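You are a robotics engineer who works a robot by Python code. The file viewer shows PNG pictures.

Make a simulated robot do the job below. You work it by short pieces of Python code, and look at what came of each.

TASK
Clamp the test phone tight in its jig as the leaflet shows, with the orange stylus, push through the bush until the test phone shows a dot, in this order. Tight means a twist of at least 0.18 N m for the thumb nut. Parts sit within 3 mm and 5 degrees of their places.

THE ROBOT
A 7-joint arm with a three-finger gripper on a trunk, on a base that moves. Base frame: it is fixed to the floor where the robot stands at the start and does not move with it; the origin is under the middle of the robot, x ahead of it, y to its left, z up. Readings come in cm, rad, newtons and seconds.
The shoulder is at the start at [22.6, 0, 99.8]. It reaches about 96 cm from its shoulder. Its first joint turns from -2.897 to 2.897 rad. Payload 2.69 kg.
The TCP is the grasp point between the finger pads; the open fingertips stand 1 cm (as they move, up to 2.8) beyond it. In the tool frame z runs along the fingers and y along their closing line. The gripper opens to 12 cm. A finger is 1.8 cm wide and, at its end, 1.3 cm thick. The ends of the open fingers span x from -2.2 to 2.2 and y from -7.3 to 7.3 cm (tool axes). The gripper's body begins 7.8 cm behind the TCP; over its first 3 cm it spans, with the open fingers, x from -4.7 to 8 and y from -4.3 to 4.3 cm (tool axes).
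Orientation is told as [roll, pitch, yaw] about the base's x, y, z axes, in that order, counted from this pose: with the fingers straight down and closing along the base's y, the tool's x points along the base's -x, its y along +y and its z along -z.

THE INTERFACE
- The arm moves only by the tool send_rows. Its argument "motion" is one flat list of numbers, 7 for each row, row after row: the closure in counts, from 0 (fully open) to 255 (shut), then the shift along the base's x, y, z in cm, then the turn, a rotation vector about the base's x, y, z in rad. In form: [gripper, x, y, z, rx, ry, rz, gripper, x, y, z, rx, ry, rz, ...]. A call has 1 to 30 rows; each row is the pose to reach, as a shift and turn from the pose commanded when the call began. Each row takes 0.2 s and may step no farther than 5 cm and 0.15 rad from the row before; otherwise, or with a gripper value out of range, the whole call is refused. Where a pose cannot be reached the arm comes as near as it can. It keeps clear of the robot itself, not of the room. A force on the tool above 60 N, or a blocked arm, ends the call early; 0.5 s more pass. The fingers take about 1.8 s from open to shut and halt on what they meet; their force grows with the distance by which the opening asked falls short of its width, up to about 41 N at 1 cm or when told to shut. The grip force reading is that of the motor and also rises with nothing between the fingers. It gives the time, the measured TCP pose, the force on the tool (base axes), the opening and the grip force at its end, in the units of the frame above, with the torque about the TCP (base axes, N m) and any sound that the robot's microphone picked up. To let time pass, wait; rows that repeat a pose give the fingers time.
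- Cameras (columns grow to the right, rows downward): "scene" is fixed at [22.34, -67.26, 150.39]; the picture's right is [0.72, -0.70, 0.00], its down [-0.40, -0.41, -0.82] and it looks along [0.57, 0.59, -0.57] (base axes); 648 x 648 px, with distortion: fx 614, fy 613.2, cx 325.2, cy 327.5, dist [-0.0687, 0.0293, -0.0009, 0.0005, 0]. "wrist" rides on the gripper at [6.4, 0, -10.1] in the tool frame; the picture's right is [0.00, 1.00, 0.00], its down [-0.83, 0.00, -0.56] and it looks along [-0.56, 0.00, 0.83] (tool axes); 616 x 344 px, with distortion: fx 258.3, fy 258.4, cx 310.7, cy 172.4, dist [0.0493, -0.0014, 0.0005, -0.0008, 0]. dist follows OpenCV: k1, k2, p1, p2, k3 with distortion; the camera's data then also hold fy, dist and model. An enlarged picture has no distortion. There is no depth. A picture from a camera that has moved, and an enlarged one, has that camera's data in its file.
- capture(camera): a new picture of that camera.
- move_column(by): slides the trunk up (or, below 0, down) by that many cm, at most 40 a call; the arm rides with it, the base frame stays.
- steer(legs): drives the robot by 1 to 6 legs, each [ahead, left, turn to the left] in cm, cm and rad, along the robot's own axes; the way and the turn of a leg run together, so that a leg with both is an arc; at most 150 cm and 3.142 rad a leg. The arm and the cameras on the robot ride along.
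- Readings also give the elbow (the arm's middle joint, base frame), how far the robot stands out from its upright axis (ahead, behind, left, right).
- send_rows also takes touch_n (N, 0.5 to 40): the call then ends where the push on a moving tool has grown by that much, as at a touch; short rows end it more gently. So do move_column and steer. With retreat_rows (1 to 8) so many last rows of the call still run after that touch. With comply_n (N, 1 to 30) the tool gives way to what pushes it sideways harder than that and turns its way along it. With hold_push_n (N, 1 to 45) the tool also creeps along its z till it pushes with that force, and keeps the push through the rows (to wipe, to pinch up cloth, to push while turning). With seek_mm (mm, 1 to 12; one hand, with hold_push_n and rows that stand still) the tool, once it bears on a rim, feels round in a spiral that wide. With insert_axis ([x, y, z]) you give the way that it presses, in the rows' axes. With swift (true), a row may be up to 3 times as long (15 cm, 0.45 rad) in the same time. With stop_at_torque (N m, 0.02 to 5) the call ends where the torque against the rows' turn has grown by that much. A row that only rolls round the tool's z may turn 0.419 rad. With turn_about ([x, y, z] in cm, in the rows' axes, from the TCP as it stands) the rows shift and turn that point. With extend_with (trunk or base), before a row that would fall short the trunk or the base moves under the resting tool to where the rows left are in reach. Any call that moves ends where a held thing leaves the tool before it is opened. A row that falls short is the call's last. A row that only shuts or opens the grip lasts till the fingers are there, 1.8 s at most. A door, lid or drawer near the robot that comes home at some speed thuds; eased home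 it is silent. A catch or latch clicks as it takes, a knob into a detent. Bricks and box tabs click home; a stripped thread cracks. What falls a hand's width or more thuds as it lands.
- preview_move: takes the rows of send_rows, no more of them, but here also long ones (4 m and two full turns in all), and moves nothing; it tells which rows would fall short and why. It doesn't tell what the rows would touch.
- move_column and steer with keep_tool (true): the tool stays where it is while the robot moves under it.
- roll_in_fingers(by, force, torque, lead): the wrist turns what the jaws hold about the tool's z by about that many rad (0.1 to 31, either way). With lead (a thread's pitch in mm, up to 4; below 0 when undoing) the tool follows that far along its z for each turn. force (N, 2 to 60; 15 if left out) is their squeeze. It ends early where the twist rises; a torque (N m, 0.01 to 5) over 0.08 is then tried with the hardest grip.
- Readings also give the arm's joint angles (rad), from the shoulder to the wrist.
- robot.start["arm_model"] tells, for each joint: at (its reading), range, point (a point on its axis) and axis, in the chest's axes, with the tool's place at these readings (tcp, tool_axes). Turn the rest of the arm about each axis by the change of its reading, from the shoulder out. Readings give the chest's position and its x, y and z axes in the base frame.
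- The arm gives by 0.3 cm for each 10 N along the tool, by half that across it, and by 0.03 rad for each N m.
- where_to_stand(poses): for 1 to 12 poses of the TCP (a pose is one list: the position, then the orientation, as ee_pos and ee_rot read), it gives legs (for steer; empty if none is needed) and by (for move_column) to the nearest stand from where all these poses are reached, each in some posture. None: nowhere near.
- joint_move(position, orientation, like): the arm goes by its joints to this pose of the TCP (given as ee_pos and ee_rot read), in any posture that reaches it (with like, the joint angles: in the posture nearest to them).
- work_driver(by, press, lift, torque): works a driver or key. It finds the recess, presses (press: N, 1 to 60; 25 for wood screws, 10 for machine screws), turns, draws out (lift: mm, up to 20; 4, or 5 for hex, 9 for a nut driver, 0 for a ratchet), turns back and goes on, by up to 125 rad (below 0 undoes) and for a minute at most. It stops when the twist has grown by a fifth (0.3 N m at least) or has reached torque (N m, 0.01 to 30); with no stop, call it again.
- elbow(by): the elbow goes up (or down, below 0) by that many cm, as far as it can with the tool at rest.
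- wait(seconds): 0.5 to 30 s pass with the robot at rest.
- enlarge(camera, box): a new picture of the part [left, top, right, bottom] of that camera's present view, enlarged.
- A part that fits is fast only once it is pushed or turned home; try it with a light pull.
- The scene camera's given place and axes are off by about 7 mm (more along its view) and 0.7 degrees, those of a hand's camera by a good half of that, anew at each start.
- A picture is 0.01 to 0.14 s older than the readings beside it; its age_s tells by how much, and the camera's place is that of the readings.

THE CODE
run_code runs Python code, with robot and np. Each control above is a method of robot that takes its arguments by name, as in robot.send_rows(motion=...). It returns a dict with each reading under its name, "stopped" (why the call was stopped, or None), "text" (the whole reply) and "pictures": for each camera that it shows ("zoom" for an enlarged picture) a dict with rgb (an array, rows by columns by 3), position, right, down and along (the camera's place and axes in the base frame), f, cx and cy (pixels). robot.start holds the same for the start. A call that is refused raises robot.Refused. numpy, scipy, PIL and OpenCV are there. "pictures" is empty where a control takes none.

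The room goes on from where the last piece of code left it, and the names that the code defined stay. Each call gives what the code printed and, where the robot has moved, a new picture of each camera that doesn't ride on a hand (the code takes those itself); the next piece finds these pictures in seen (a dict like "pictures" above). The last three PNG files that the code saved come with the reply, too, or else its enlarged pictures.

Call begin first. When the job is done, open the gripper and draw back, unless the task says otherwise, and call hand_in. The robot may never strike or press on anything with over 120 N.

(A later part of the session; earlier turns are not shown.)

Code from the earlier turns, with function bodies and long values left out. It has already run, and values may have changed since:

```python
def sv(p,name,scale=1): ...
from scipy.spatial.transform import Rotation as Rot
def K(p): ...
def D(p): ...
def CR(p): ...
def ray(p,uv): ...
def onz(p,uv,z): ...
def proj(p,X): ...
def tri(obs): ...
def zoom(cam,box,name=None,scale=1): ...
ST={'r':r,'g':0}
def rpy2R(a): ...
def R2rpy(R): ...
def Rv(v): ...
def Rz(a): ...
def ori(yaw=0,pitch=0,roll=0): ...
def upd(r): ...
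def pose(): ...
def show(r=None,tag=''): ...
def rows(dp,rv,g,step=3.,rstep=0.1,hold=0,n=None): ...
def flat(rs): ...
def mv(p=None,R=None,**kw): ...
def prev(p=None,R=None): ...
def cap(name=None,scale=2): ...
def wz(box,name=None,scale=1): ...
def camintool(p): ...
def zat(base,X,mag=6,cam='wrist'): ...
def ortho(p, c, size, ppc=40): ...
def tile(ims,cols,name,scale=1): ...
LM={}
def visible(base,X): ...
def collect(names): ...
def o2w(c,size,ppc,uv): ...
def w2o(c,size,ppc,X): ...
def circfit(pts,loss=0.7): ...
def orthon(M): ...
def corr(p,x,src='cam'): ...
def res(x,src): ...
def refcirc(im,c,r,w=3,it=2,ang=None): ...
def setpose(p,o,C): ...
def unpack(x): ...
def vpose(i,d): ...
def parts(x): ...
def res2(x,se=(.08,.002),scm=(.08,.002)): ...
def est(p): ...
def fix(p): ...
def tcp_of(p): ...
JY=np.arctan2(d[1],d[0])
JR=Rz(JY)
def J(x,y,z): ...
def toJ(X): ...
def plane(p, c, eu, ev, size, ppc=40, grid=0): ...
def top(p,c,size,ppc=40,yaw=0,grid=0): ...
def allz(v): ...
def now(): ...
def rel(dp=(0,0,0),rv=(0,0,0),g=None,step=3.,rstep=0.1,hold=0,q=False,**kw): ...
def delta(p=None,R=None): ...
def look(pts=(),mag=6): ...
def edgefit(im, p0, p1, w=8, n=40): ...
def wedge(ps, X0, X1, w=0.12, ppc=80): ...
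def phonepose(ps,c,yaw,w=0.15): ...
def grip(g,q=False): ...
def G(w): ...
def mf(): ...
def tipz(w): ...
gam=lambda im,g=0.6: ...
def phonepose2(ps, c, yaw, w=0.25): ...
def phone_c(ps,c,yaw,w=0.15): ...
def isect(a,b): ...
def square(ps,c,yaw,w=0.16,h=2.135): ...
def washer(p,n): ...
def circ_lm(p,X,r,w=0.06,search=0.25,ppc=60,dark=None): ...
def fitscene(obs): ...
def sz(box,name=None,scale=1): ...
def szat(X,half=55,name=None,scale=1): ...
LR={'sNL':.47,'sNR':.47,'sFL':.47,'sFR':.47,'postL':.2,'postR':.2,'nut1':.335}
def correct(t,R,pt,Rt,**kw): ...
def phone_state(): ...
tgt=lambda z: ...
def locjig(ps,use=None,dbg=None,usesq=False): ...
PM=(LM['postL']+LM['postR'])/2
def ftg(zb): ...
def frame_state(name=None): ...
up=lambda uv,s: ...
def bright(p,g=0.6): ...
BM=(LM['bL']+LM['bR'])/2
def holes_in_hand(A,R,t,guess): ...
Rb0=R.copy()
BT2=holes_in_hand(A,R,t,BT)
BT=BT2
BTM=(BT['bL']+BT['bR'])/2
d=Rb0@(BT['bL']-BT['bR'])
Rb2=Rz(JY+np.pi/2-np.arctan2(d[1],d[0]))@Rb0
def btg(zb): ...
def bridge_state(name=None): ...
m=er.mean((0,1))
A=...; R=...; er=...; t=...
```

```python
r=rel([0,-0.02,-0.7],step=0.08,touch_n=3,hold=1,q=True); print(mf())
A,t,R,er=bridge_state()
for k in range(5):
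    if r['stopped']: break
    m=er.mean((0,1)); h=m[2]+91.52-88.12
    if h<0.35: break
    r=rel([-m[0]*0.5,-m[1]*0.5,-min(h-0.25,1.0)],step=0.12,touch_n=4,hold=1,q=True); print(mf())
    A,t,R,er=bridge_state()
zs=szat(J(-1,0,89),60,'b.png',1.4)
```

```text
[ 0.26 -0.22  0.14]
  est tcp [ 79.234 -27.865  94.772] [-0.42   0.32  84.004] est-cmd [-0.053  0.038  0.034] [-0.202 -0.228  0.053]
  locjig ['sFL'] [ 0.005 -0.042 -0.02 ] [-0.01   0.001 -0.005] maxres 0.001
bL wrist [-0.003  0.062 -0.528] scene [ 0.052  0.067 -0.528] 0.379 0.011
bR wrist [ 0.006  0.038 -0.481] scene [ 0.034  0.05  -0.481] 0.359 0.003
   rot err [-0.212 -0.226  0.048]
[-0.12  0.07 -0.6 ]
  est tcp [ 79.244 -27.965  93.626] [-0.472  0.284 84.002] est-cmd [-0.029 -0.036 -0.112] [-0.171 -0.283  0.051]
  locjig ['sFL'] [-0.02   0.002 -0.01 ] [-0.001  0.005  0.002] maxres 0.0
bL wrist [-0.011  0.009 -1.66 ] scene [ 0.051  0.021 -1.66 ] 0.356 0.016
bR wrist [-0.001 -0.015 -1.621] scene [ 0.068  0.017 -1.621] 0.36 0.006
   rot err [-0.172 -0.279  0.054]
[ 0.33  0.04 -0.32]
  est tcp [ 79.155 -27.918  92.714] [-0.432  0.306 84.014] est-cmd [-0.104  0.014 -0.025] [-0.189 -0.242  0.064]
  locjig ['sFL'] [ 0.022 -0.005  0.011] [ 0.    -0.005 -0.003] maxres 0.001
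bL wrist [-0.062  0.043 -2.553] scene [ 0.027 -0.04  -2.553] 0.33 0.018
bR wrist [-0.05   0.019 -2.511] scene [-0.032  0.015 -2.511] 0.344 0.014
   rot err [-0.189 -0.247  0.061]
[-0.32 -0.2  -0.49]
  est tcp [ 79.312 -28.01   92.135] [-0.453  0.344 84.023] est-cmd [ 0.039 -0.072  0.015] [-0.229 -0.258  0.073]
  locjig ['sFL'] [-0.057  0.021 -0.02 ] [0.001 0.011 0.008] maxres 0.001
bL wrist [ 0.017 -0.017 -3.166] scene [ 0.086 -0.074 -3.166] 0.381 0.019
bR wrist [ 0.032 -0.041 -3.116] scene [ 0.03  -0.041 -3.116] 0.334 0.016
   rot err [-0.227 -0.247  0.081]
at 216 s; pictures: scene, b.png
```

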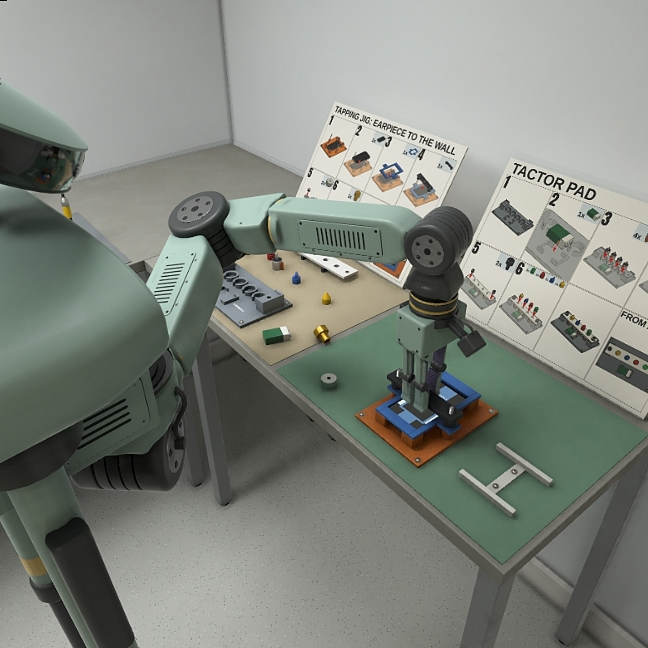

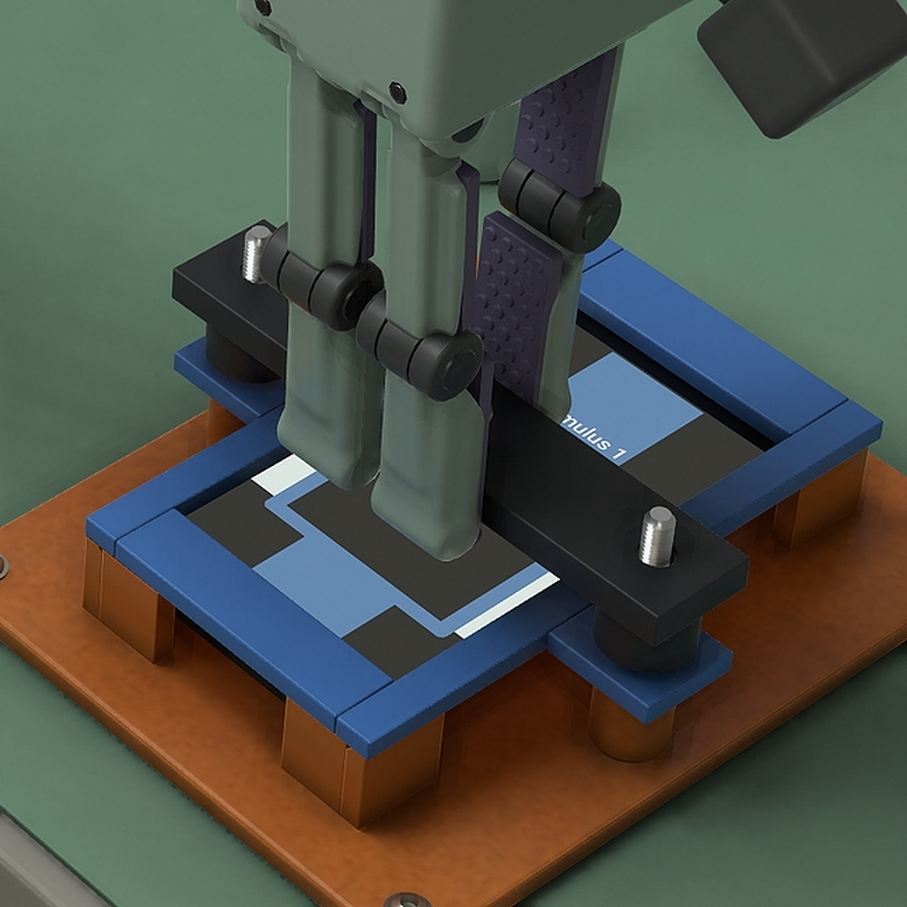

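```python
r=rel([0,0,-0.45],step=0.04,touch_n=2.5); print(mf(),now()[0])
grip(G(3.8)); print(mf())
rel([0,0,5.5],step=1.0,touch_n=6,q=True)
zs=szat(J(-1,0,89),60,'a.png',1.4)
N1=LM['nut1'].copy()
Rn=ori(84,0)
mv([N1[0],N1[1],96],Rn,q=True); mv([N1[0],N1[1],90.5],Rn,step=1.2,hold=2,q=True)
A=look([(N1,4)]); t,R=tcp_of(A[0]); X,rr,e_=circ_lm(A[1],N1,.335); print(X-N1,R.T@(X-t),rr,e_)
X,rr,e_=circ_lm(A[1],N1,1.25); print(X-N1,R.T@(X-t),rr,e_)
tile([A[0],A[1]],1,'b.png',1.5)
```

```text
t 217.9 p [79.16, -27.96, 91.96] rot [-0.46  0.29 84.05] F [-1.4, 0.5, 0.7] T [0.04, 0.02, 0.02] w 2.59 gf 24.1 STOP:stopped in row 5: the force on the tool changed by as much as was asked; the commanded pose now lies on the row's line, as far along as the tool got
   > joints allow a turn about the tool's z of: [2.618, -3.491]
   > stopped in row 5: the force on the tool changed by as much as was asked; the commanded pose now lies on the row's line, as far along as the tool got
   meas-cmd [-0.029 -0.015 -0.036]
[ 0.01 -0.14  0.11] [ 79.19  -27.944  91.991]
 t 219.8 p [79.16, -27.96, 91.96] rot [-0.46  0.29 84.05] F [0.0, 0.9, 0.1] T [-0.01, -0.01, -0.04] w 3.85 gf 0.1 
   > mean force: [-0.07, 0.14, 0.11]
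   > joints allow a turn about the tool's z of: [2.618, -3.491]
[0.   0.04 0.35]
  est tcp [ 75.104 -12.142  90.604] [ 0.092 -0.018 83.968] est-cmd [-0.005 -0.038  0.104] [ 0.028  0.089 -0.032]
[-0.059 -0.027  0.   ] [-0.005  0.049  4.08 ] 0.33548581054822624 0.0022726342315779746
[-0.058 -0.033  0.   ] [0.002 0.047 4.08 ] 1.2669920086468045 0.0026338057059684655
at 227 s; pictures: scene, a.png, b.png
```

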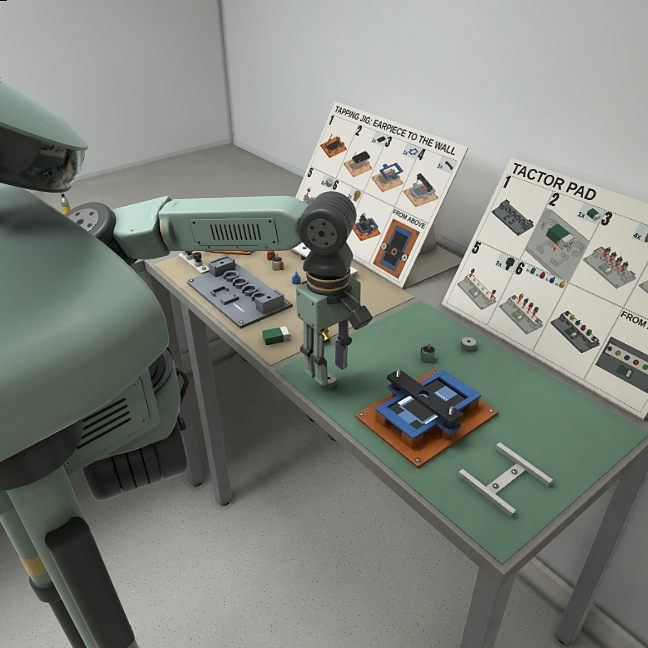

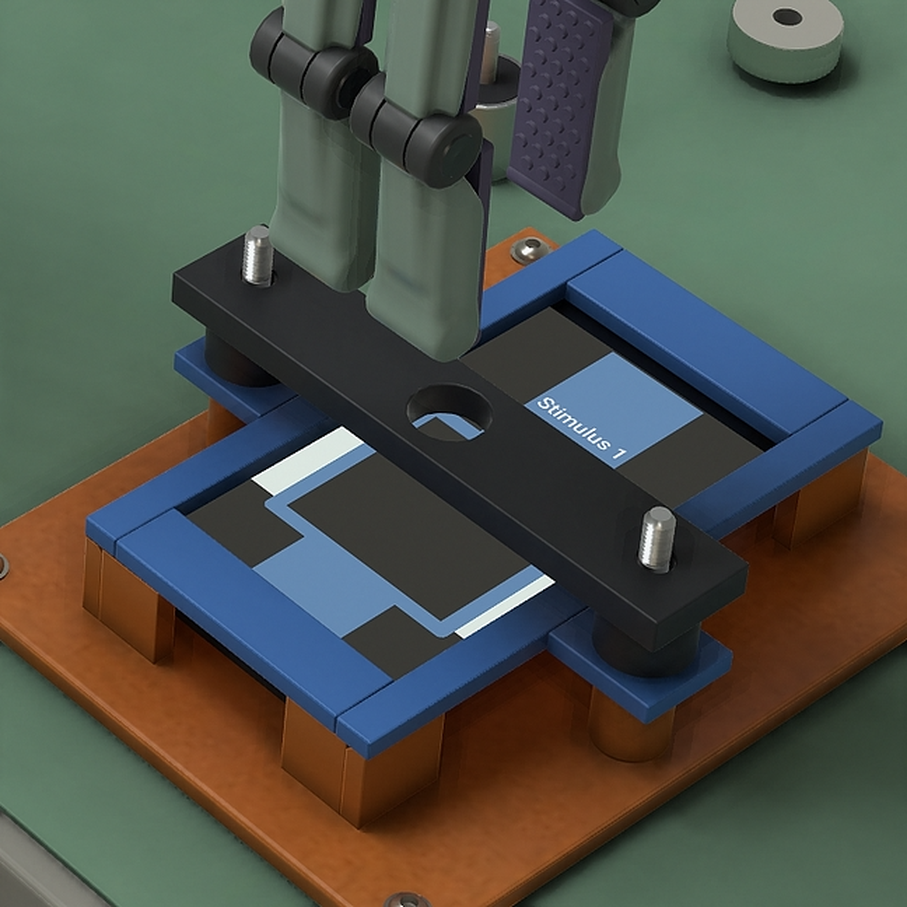

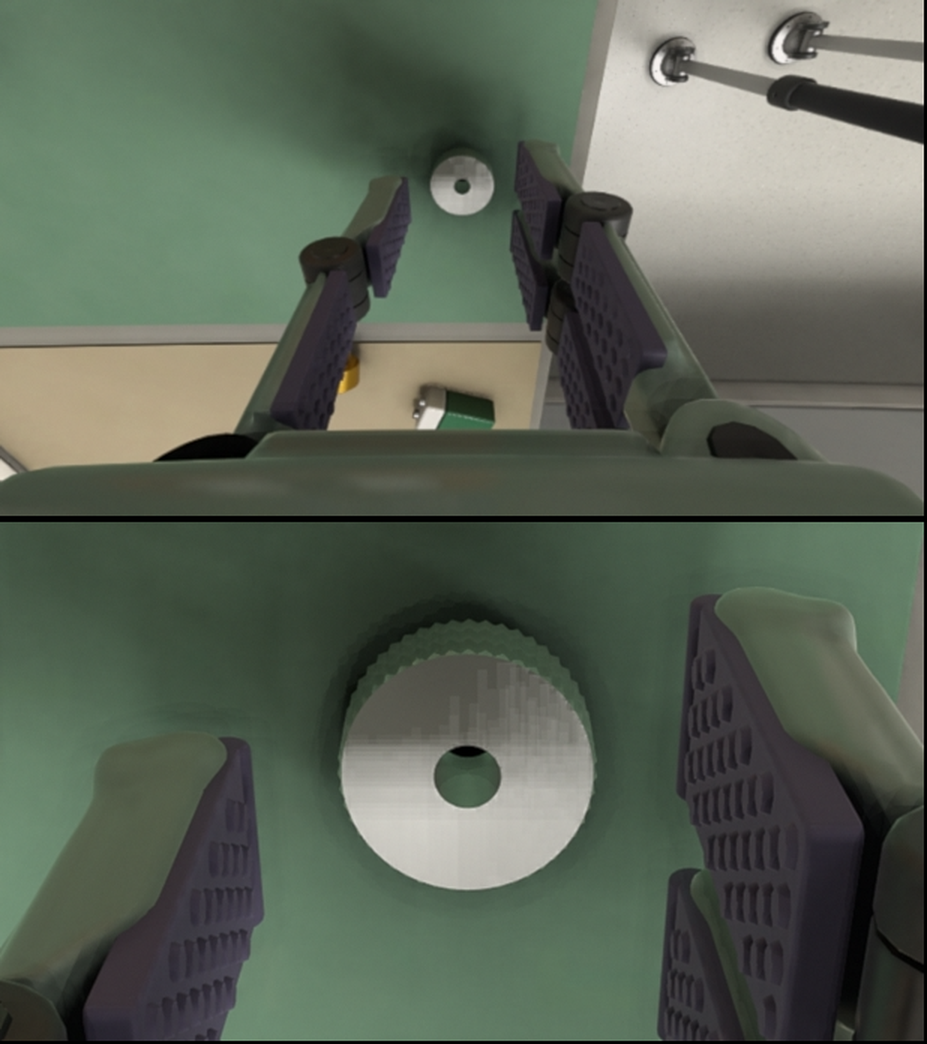

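```python
def nut_in_hand(A,t,R,guess):
    X0=t+R@guess; z=setpose(zat(A[0],X0,5),A[0]['position'],CR(A[0]).T)
    X,rr,e_=circ_lm(z,X0,.335,search=0.3); X2,r2,e2=circ_lm(z,X,1.26,search=0.1); v=R.T@(X-t); print('  nut in hand',v,round(rr,3),round(e_,4),R.T@(X2-t),round(r2,3)); return v,z
rel([-0.02,0,88.27-t[2]],step=0.4,touch_n=3,hold=1,q=True)
grip(G(3.0),True); grip(G(1.8)); print(mf())
A=look(); t,R=tcp_of(A[0]); NT,z=nut_in_hand(A,t,R,R.T@(N1-t)); Rn0=R.copy()
rel([0,0,2],step=0.5,hold=2)
A=look(); t,R=tcp_of(A[0]); NT2,z=nut_in_hand(A,t,R,NT)
tile([A[0],z],1,'a.png',1.5); szat(t-[0,0,2],40,'b.png',1.2)
```

```text
t 230.6 p [75.24, -12.24, 88.28] rot [ 0.11  0.   84.  ] F [-0.3, -0.4, -0.5] T [0.01, -0.01, 0.0] w 2.48 gf 23.2 
   > mean force: [0.12, 0.22, 0.2]
   > joints allow a turn about the tool's z of: [2.443, -1.92]
[ 0.36 -0.17  0.04]
  est tcp [ 75.161 -12.188  88.297] [ 0.102 -0.039 83.98 ] est-cmd [ 0.073 -0.084  0.131] [ 0.049  0.098 -0.02 ]
  nut in hand [0.006 0.069 1.773] 0.341 0.0027 [0.004 0.069 1.773] 1.267
 t 232.9 p [75.14, -12.23, 90.27] rot [ 0.11  0.   84.  ] F [0.8, -0.8, -0.2] T [0.0, 0.0, 0.02] w 2.48 gf 22.7 
   > mean force: [-0.2, -0.47, 0.16]
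   > joints allow a turn about the tool's z of: [2.443, -1.571]
   meas-cmd [ 0.051 -0.127  0.104]
  est tcp [ 75.079 -12.19   90.331] [ 0.059 -0.03  84.019] est-cmd [-0.009 -0.086  0.165] [0.036 0.056 0.019]
  nut in hand [-0.008  0.056  1.773] 0.327 0.0107 [0.002 0.067 1.773] 1.265
at 233 s; pictures: scene, a.png, b.png
```

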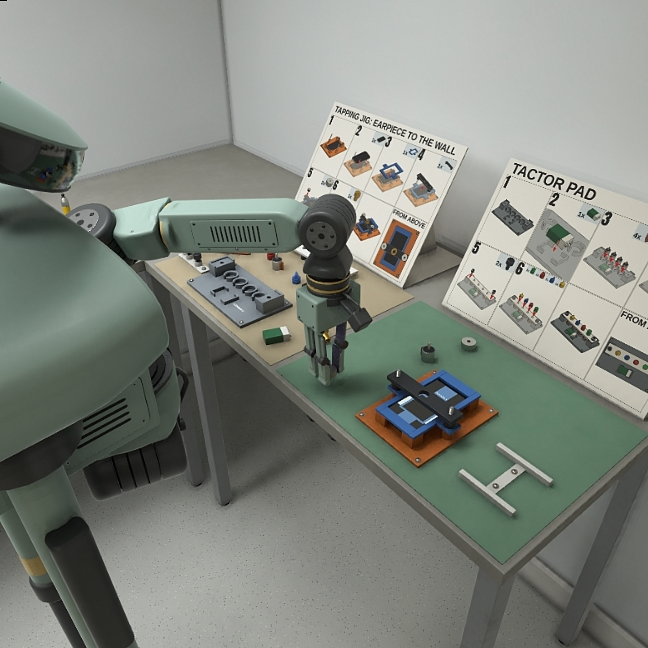

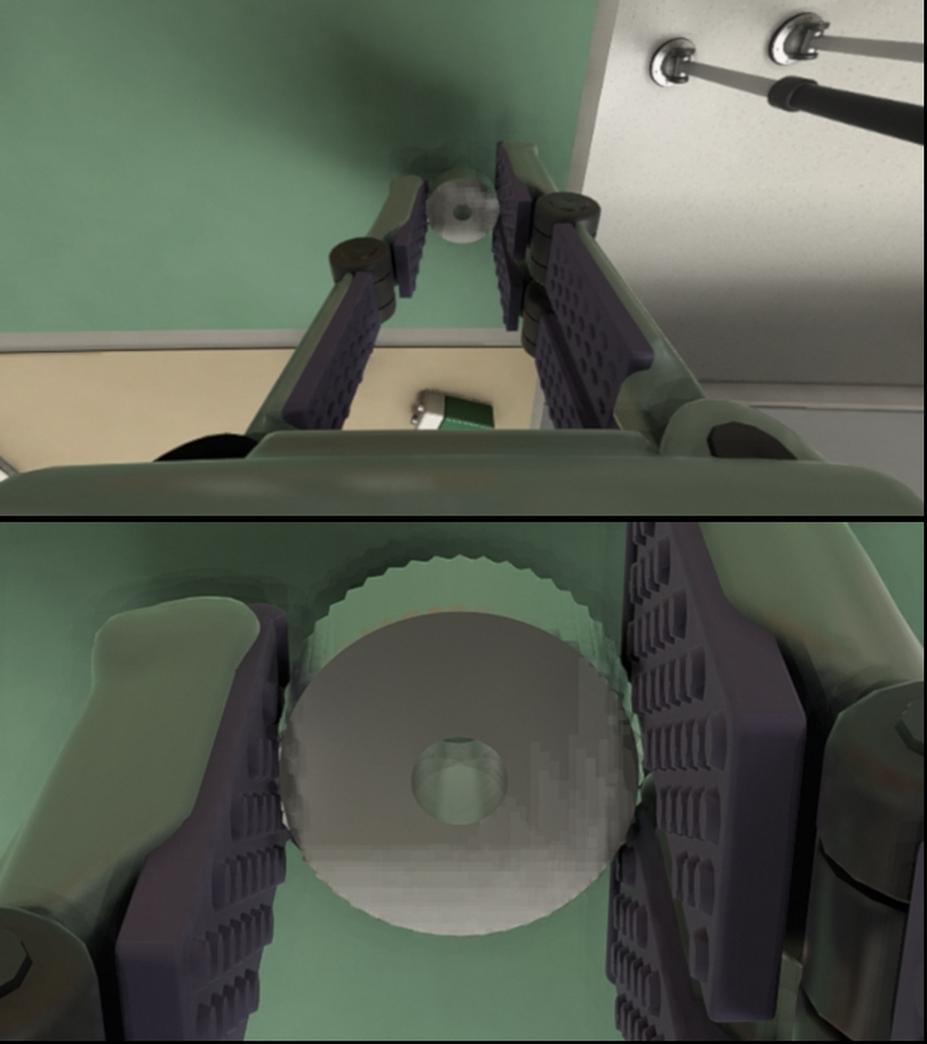

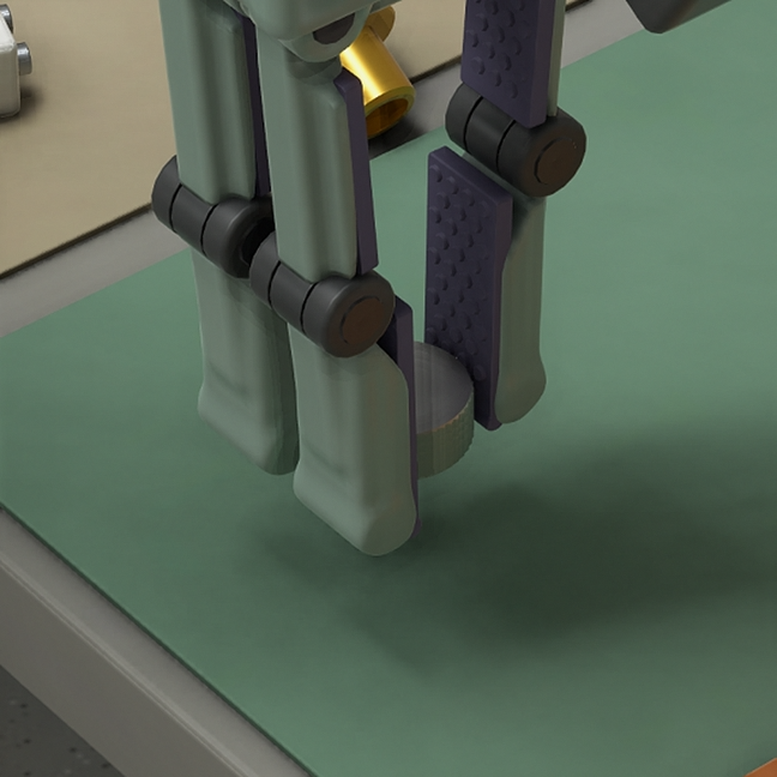

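```python
del LR['nut1'],LR['earL'],LR['earR']
NH=1.32
def nut_R(yaw): return Rz(np.radians(yaw)-R2rpy(Rn0)[2])@Rn0
def ntg(post,zb,Rt): return np.array([LM[post][0],LM[post][1],zb+NH])-Rt@NT
def nut_state(post,Rt,name=None,use=('sNL','sNR','sFL','sFR','postL','postR')):
    A=locjig(look(),[u for u in use if u!=post]); t,R=tcp_of(A[0]); X0=t+R@NT; zs=szat(X0-[0,0,1],50,name,1.4)
    X,rr,e_=circ_lm(zs,X0,.335,search=0.2); dn=R@Rn0.T@np.array([0,0,-NH])
    print('  wrist',X0+dn-LM[post],'scene',X+dn-LM[post],round(rr,3),round(e_,3),'rot err',np.degrees(Rot.from_matrix(R@Rt.T).as_rotvec()))
    return A,t,R,np.array([X0+dn-LM[post],X+dn-LM[post]])
Rt=nut_R(216)
rel([0,0,8],step=1.5,q=True)
p=ntg('postL',94.5,Rt)
mv(p,nut_R(150),step=1.5,q=True); mv(p,Rt,q=True); mv(ntg('postL',92.3,Rt),Rt,step=0.6,hold=2)
A,t,R,er=nut_state('postL',Rt,'b.png'); sv(A[0],'a.png',2); print(ST['r']['joint angles'])
```

```text
t 241.5 p [79.73, -22.57, 95.43] rot [   0.29   -0.23 -144.04] F [0.4, 0.4, -0.6] T [0.0, 0.02, -0.01] w 2.48 gf 23.0 
   > mean force: [-0.38, 0.45, -0.12]
   > joints allow a turn about the tool's z of: [4.887, -1.222]
   meas-cmd [-0.027 -0.058  0.037]
  est tcp [ 79.699 -22.587  95.456] [   0.256   -0.195 -144.047] est-cmd [-0.059 -0.075  0.064] [-0.217  0.036 -0.047]
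  locjig ['sNL', 'sFR'] [-0.012  0.048 -0.046] [ 0.007 -0.006 -0.03 ] maxres 0.004
  wrist [-0.073 -0.035  0.793] scene [-0.032 -0.014  0.793] 0.336 0.002 rot err [-0.21   0.03  -0.077]
[-0.923, 1.936, 1.272, 2.002, 1.112, 1.665, -1.784]
at 242 s; pictures: scene, b.png, a.png
```

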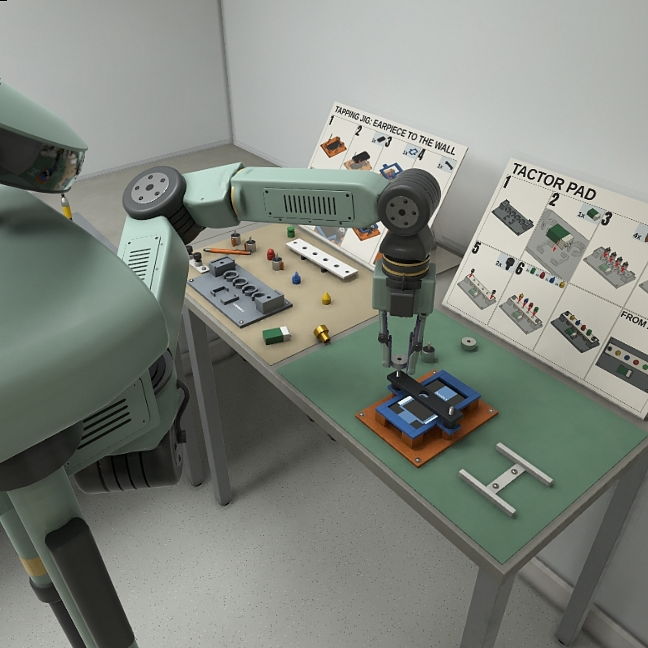

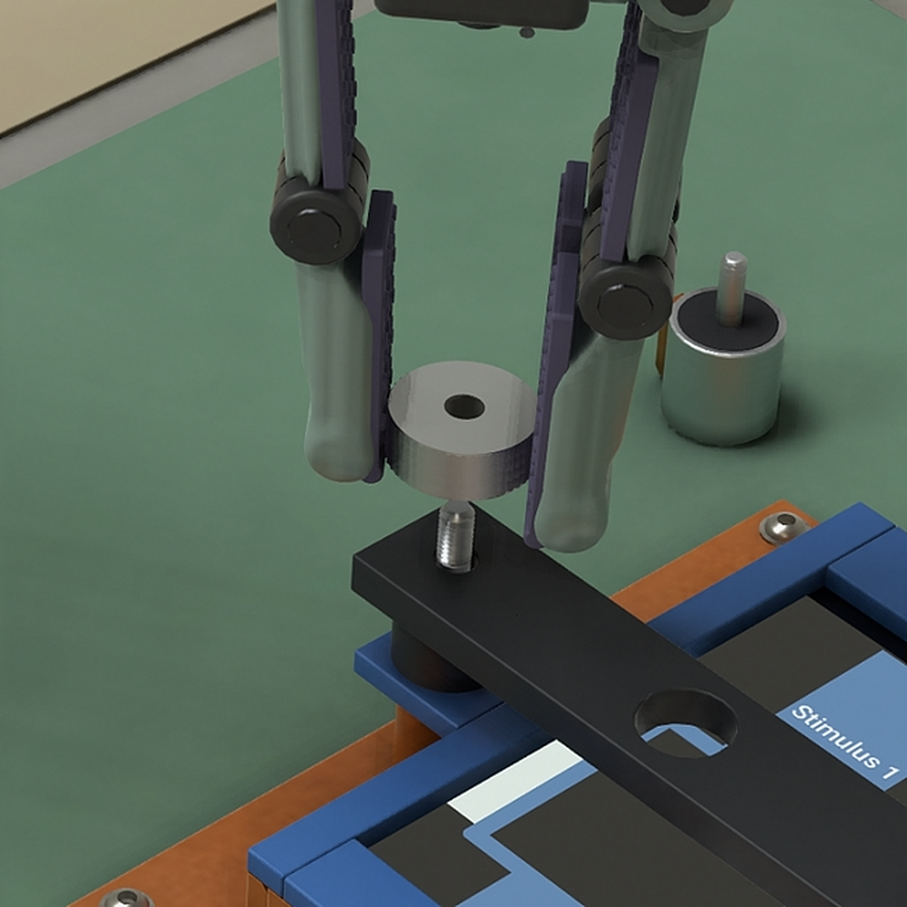

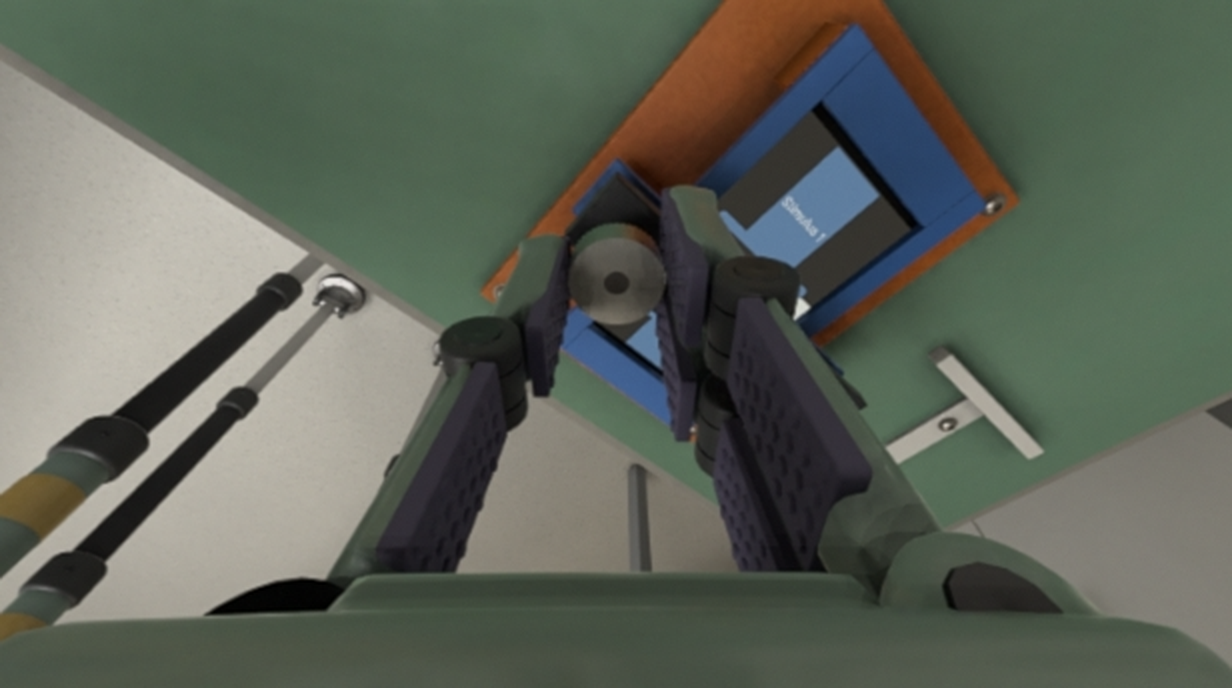

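```python
m=er.mean(0); rel([-m[0]*0.6,-m[1]*0.6,-0.65],step=0.15,hold=2,q=True)
A,t,R,er=nut_state('postL',Rt)
m=er.mean(0)
r=rel([-m[0]*0.5,-m[1]*0.5,-0.8],step=0.04,touch_n=2.5); print(mf())
A,t,R,er=nut_state('postL',Rt,'b.png')
```

```text
est tcp [ 79.773 -22.493  94.764] [   0.311   -0.173 -144.047] est-cmd [-0.016  0.005  0.021] [-0.248 -0.014 -0.047]
  locjig ['sFR'] [-0.022 -0.011  0.006] [-0.003  0.004 -0.004] maxres 0.001
  wrist [-0.007 -0.006  0.154] scene [0.096 0.084 0.154] 0.336 0.002 rot err [-0.251 -0.009 -0.051]
 t 247.4 p [79.84, -22.62, 94.1] rot [   0.29   -0.23 -144.04] F [0.5, 0.0, 0.2] T [0.01, -0.01, 0.02] w 2.48 gf 22.9 
   > joints allow a turn about the tool's z of: [4.887, -1.222]
   meas-cmd [ 0.073 -0.103  0.157]
[ 0.07 -0.36 -0.05]
  est tcp [ 79.729 -22.633  94.068] [   0.277   -0.25  -144.027] est-cmd [-0.037 -0.116  0.125] [-0.266  0.068 -0.027]
  locjig ['sFR'] [-0.018  0.089 -0.075] [ 0.025  0.005 -0.001] maxres 0.002
  wrist [-0.051 -0.04  -0.625] scene [ 0.027  0.044 -0.625] 0.338 0.002 rot err [-0.241  0.074 -0.027]
at 248 s; pictures: scene, b.png
```

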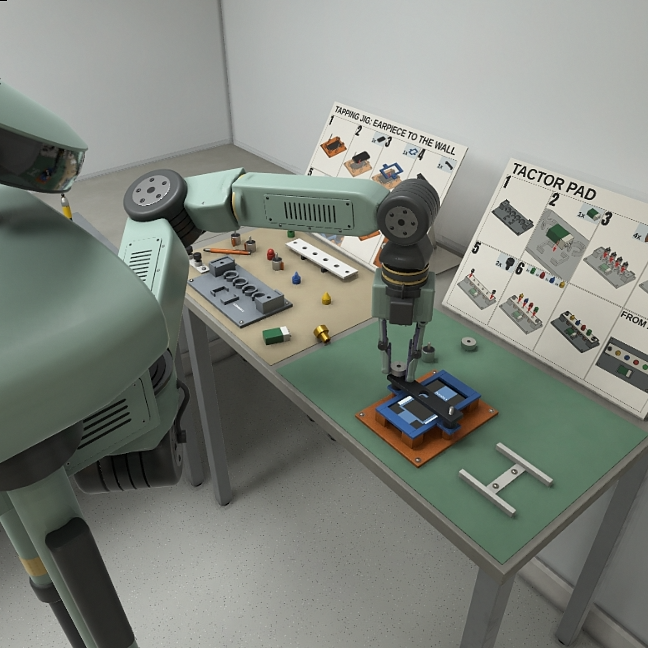

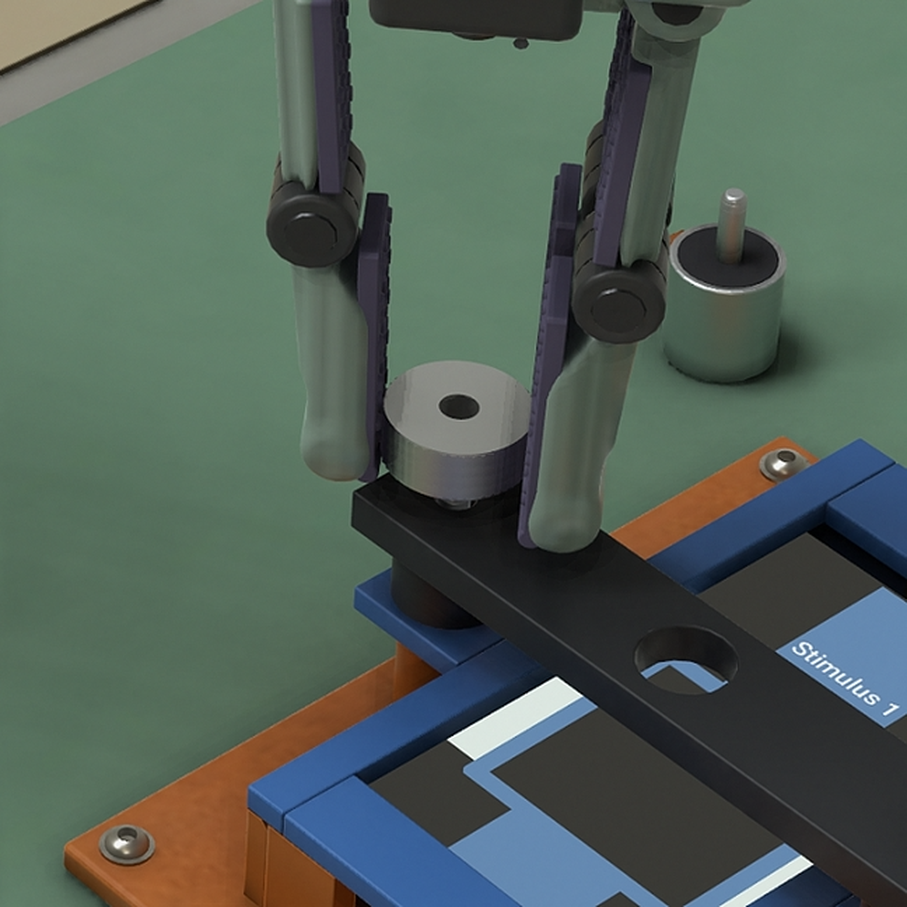

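```python
for k in range(12):
    r=rel([0,0,-0.07],q=True); f=mf(); print(round(ST['cmd'][0][2],2),f,ST['r']['torque'],ST['r']['ee_pos'])
    if f[2]>2: break
A,t,R,er=nut_state('postL',Rt,'b.png')
```

```text
93.87 [-0.2   0.02 -0.02] [-0.05, -0.11, 0.02] [79.84, -22.49, 93.92]
93.8 [-0.23  0.32  2.48] [-0.05, -0.1, 0.0] [79.84, -22.48, 93.92]
  est tcp [ 79.79  -22.534  93.983] [   0.552   -0.208 -144.057] est-cmd [ 0.023 -0.017  0.181] [-0.463 -0.126 -0.056]
  locjig ['sFR'] [-0.055  0.054 -0.056] [ 0.018  0.011 -0.007] maxres 0.002
  wrist [-0.019  0.012 -0.688] scene [ 0.002 -0.01  -0.688] 0.338 0.002 rot err [-0.445 -0.115 -0.063]
at 251 s; pictures: scene, b.png
```

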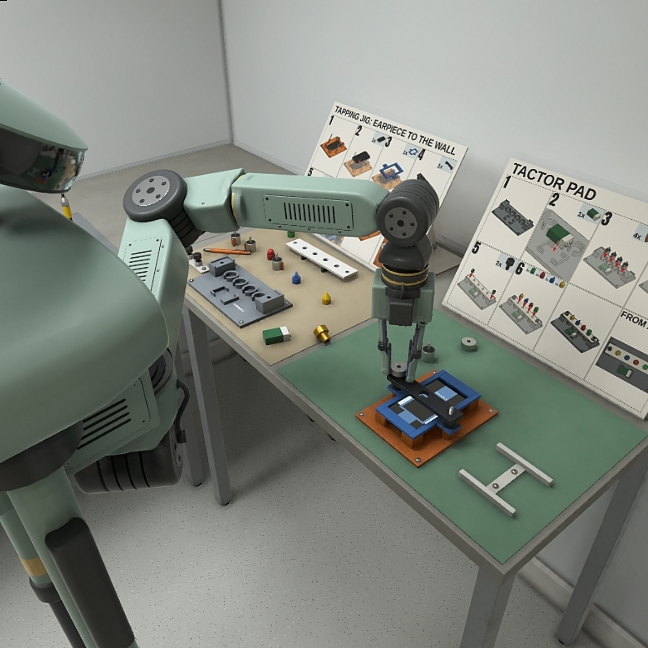

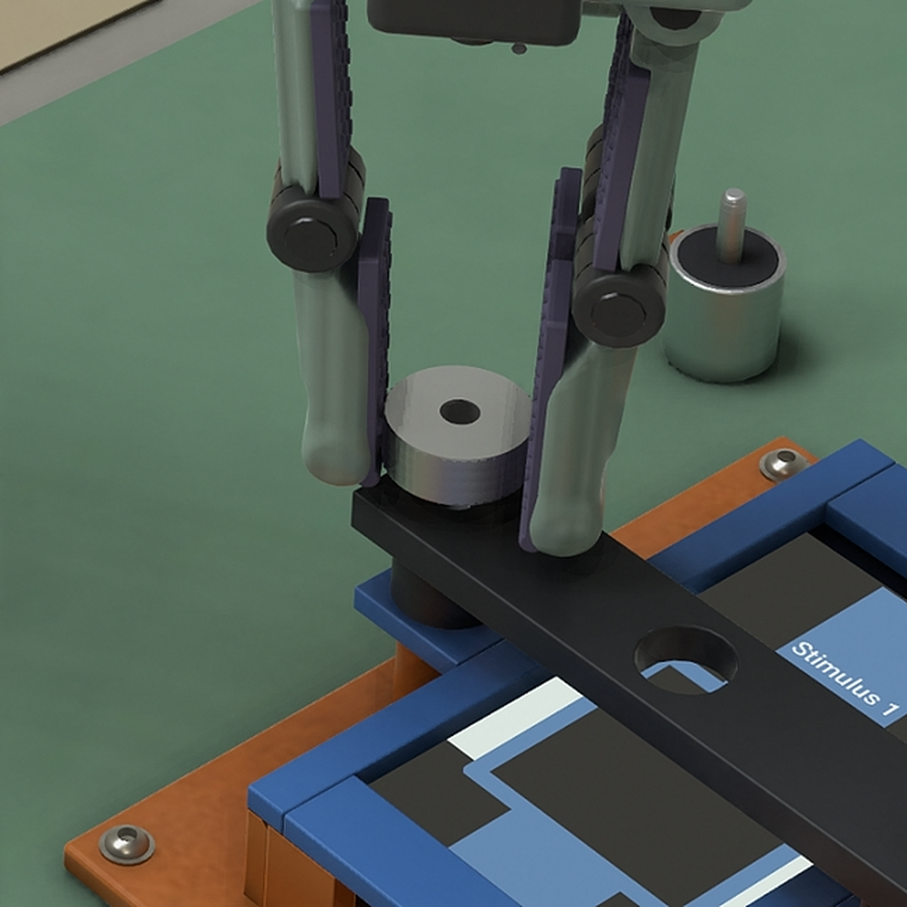

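```python
def nut_height(post):
    z=szat(LM[post],30); best=None
    for zz in np.arange(91.2,92.5,0.1):
        X0=np.array([LM[post][0],LM[post][1],zz])
    # hole centre along the post's axis, from the scene camera
    X0=np.array([LM[post][0],LM[post][1],NZ[post]]); X,rr,e_=circ_lm(z,X0,1.265,search=0.45,w=0.05)
    o,d=ray(z,proj(z,X)); s_=((LM[post]-o)[:2]@d[:2])/(d[:2]@d[:2]); P=o+d*s_
    NZ[post]=P[2]; print('  nut top z',round(P[2],3),'side',np.round((P-LM[post])[:2],3),round(rr,3),round(e_,4)); return z
NZ={'postL':92.15,'postR':92.15}
nut_height('postL')
r=upd(robot.roll_in_fingers(by=6.28,force=15,lead=1.0)); show(r); print(r['joint angles'])
ST['cmd']=now(); print(ST['cmd'][0])
z=nut_height('postL'); sv(z,'a.png',1.2)
A=look([(np.array([*LM['postL'][:2],92]),4)]); tile(A,1,'b.png',1.3)
```

```text
nut top z 92.15 side [ 0.002 -0.002] 1.26 0.003
 t 268.7 p [79.88, -22.36, 93.86] rot [-0.57  0.63 36.27] F [0.2, 0.4, -0.8] T [0.0, 0.01, -0.01] w 3.78 gf 0.0 
   > mean force: [0.04, -0.13, -0.06]
   > fingers rolled: 6.283
   > strokes: 3
[-0.846, 1.702, 1.166, 2.014, 1.26, 1.861, 1.269]
[ 79.843 -22.492  93.815]
  nut top z 92.051 side [ 0.001 -0.002] 1.259 0.0035
  est tcp [ 79.843 -22.492  93.815] [-0.638  0.648 36.22 ] est-cmd [0. 0. 0.] [0. 0. 0.]
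at 269 s; pictures: scene, a.png, b.png
```

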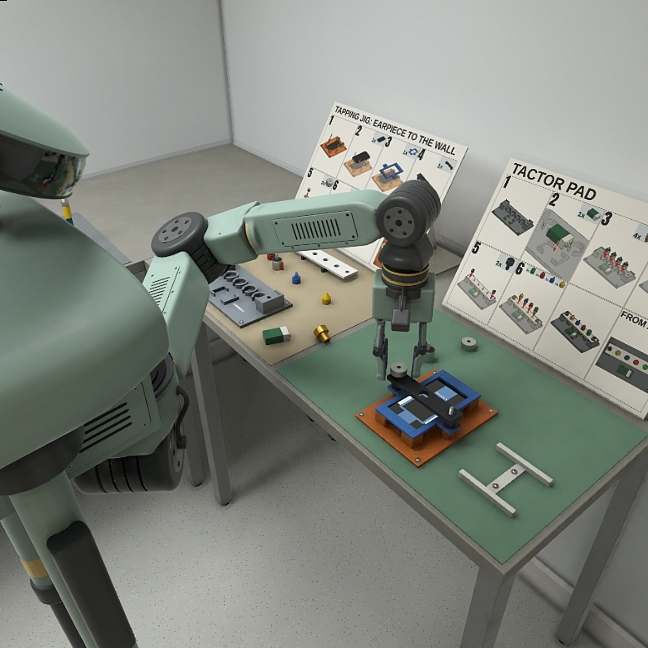

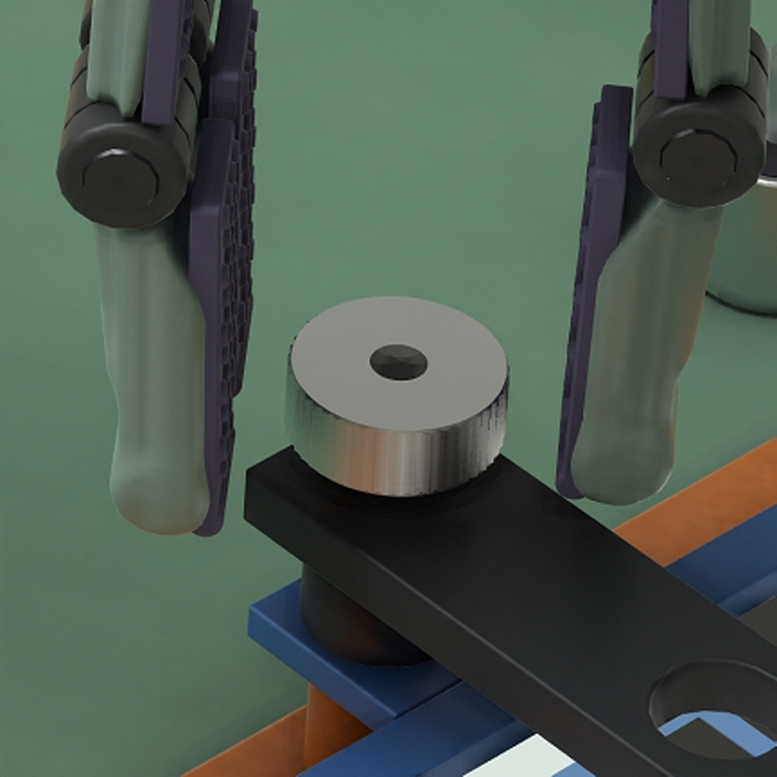

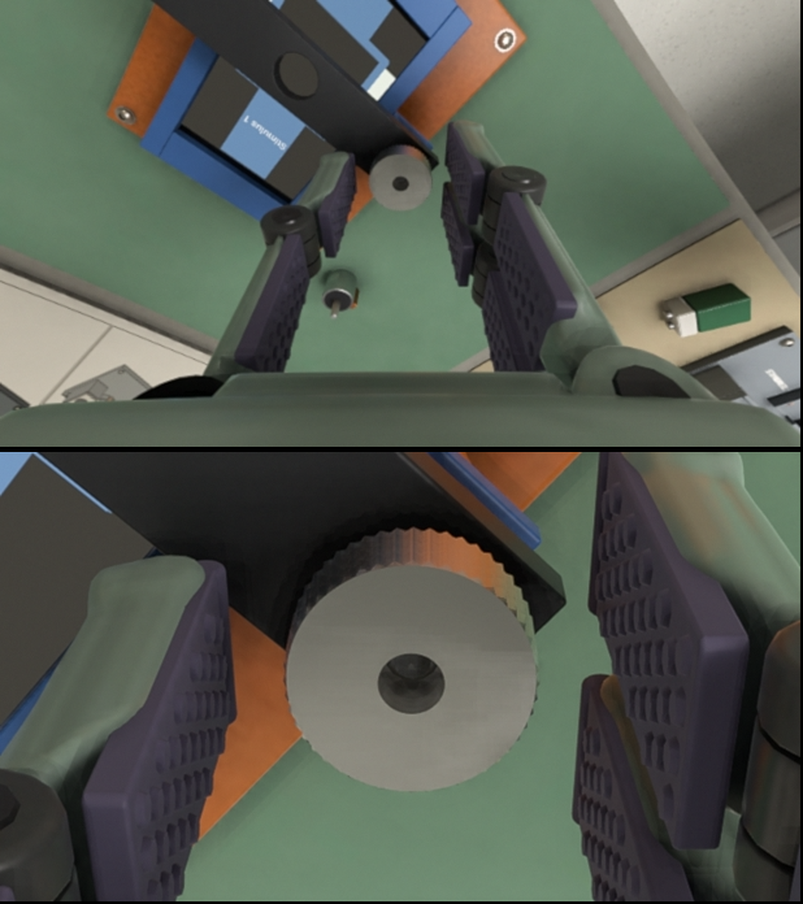

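```python
def recenter(post,yaw=None):
    for k in range(2):
        A=look(); t,R=tcp_of(A[0]); X0=np.array([*LM[post][:2],NZ[post]])
        z=setpose(zat(A[0],X0,4),A[0]['position'],CR(A[0]).T); X,rr,e_=circ_lm(z,X0,1.265,search=0.3,w=0.05)
        y=np.degrees(R2rpy(R)[2]) if yaw is None else yaw
        err=X+[0,0,1.8]-t-R@[0,0.03,0]; print('  centre err',err,np.degrees(R2rpy(R)),round(rr,3))
        if k==1 and np.linalg.norm(err[:2])<0.08 and abs(err[2])<0.12: break
        rel(err*(1 if k==0 else 0.6),Rot.from_matrix(ori(y)@R.T).as_rotvec()*(0.8 if k==0 and yaw is None else 1 if k==0 else 0.5),hold=1,q=True)
recenter('postL')
r=upd(robot.roll_in_fingers(by=25,force=15,lead=1.0)); show(r); print(r['joint angles'])
ST['cmd']=now(); print(ST['cmd'][0]); NZ['postL']-=0.35
z=nut_height('postL'); sv(z,'a.png',1.2)
```

```text
est tcp [ 79.843 -22.492  93.815] [-0.638  0.648 36.22 ] est-cmd [0. 0. 0.] [0. 0. 0.]
  centre err [-0.041 -0.007  0.037] [-0.638  0.648 36.22 ] 1.268
  est tcp [ 79.797 -22.559  93.863] [ 0.288  0.021 36.069] est-cmd [-0.005 -0.06   0.011] [ 0.399  0.157 -0.152]
  centre err [-0.034  0.019 -0.012] [ 0.288  0.021 36.069] 1.266
 t 357.7 p [79.92, -22.56, 93.32] rot [ 0.17 -0.23 41.31] F [0.1, 0.3, 0.3] T [0.01, -0.01, -0.02] w 3.77 gf 0.1 STOP:it turns too hard, or the strokes slip, at about 0.33 N m
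   > mean force: [0.1, -0.3, 0.11]
   > fingers rolled: 20.857
   > strokes: 10
   > stopped: it turns too hard, or the strokes slip, at about 0.33 N m
[-0.86, 1.763, 1.213, 2.019, 1.239, 1.806, 1.192]
[ 79.887 -22.544  93.296]
  nut top z 91.731 side [ 0.002 -0.003] 1.261 0.0036
at 358 s; pictures: scene, a.png
```

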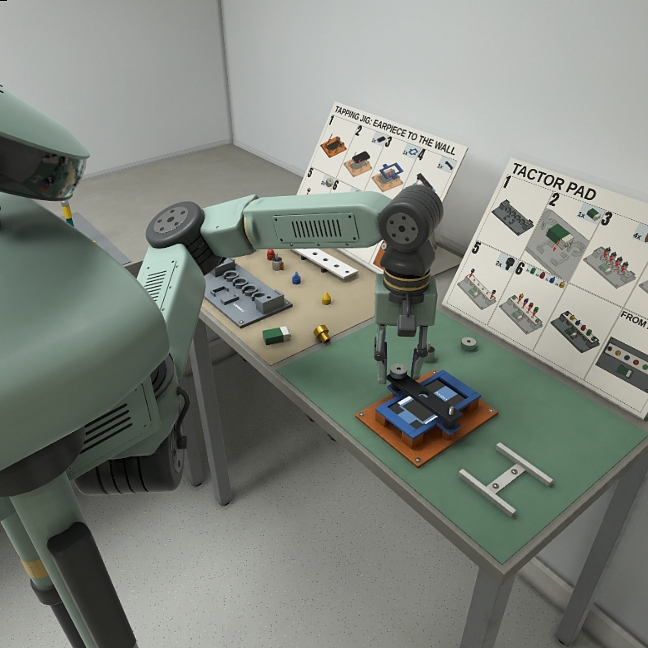

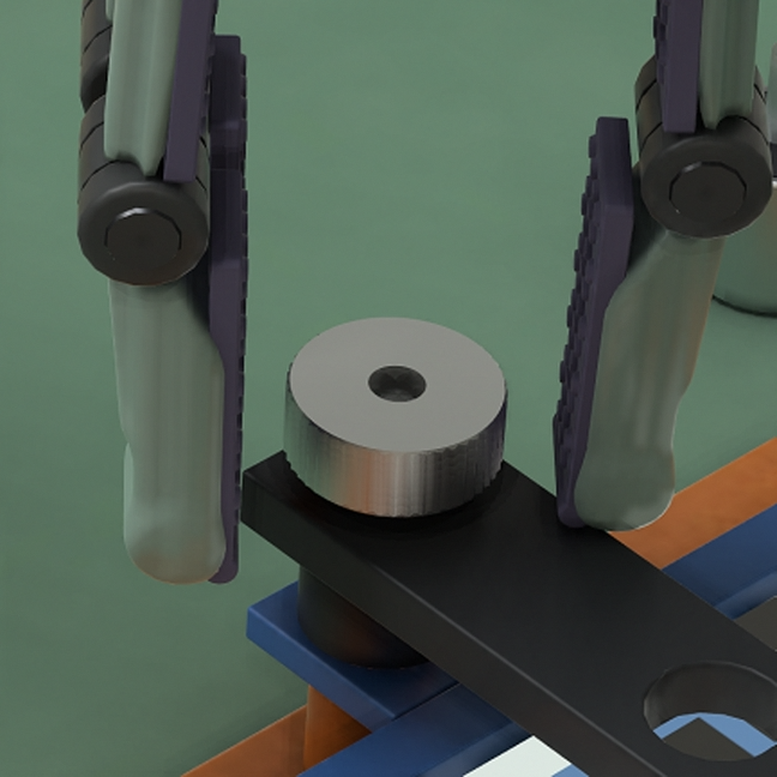

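```python
rel([0,0,5],step=1,touch_n=5,q=True)
mv([76,-28,97],ori(0,0),q=True); mv([77,-28,97],ori(-6,5),hold=2,q=True)
BCn=np.array([PM[0],PM[1],90.3])
A=locjig(look([(BCn,5),(np.array([*LM['postL'][:2],91]),6),(np.array([*LM['postR'][:2],91]),6)]),['sNL','sNR','sFL','sFR','postR'])
zs=szat(J(-1.3,0,90),50,'a.png',1.5)
obs=[]
for p in (A[1],zs):
    X,rr,e_=circ_lm(bright(p),BCn,.84,search=0.2); print(toJ(X),rr,e_); obs.append((p,proj(p,X)))
BCn,e2=tri(obs); print('bridge centre',toJ(BCn),e2)
obs=[]
for p in (A[2],zs):
    X,rr,e_=circ_lm(p,np.array([*LM['postL'][:2],91.7]),1.265,search=0.2); print(toJ(X),rr,e_); obs.append((p,proj(p,X)))
print('nut top',tri(obs))
tile([bright(a,0.7) for a in A],2,'b.png')
```

```text
t 359.0 p [79.89, -22.6, 94.09] rot [ 0.17 -0.11 41.31] F [0.3, 1.4, 2.9] T [-0.04, -0.02, 0.05] w 2.46 gf 21.9 STOP:stopped in row 2: the force on the tool changed by as much as was asked; the commanded pose now lies on the row's line, as far along as the tool got
   > joints allow a turn about the tool's z of: [1.745, -4.363]
   > stopped in row 2: the force on the tool changed by as much as was asked; the commanded pose now lies on the row's line, as far along as the tool got
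   meas-cmd [0.005 0.037 0.076]
 t 360.2 p [78.47, -24.44, 95.14] rot [ 0.63 -0.57 26.18] F [-0.7, -0.1, 0.7] T [-0.01, 0.04, 0.0] w 1.84 gf 0.0 STOP:stopped in row 5: the held thing left the tool; the commanded pose is now the measured one
   > joints allow a turn about the tool's z of: [1.571, -4.538]
   > stopped in row 5: the held thing left the tool; the commanded pose is now the measured one
   meas-cmd [ 0.09   0.125 -0.016]
  est tcp [ 77.105 -28.091  96.946] [-0.058  4.835 -5.799] est-cmd [ 0.105 -0.091 -0.054] [-0.075 -0.158  0.206]
  locjig ['sNL', 'sNR'] [-0.067  0.026 -0.058] [0.005 0.014 0.014] maxres 0.003
[-1.355 -0.013 90.3  ] 0.8410729932253835 0.007795876074570648
[-1.334  0.004 90.3  ] 0.8401470850155465 0.006879943288099947
bridge centre [-1.363 -0.015 90.328] [0.004, 0.004]
[-1.323  5.432 91.7  ] 1.259588394406353 0.005565914365114584
[-1.303  5.442 91.7  ] 1.2503276905894694 0.006721024227746379
nut top (array([ 79.795, -22.554,  91.729]), [0.004, 0.004])
at 363 s; pictures: scene, a.png, b.png
```

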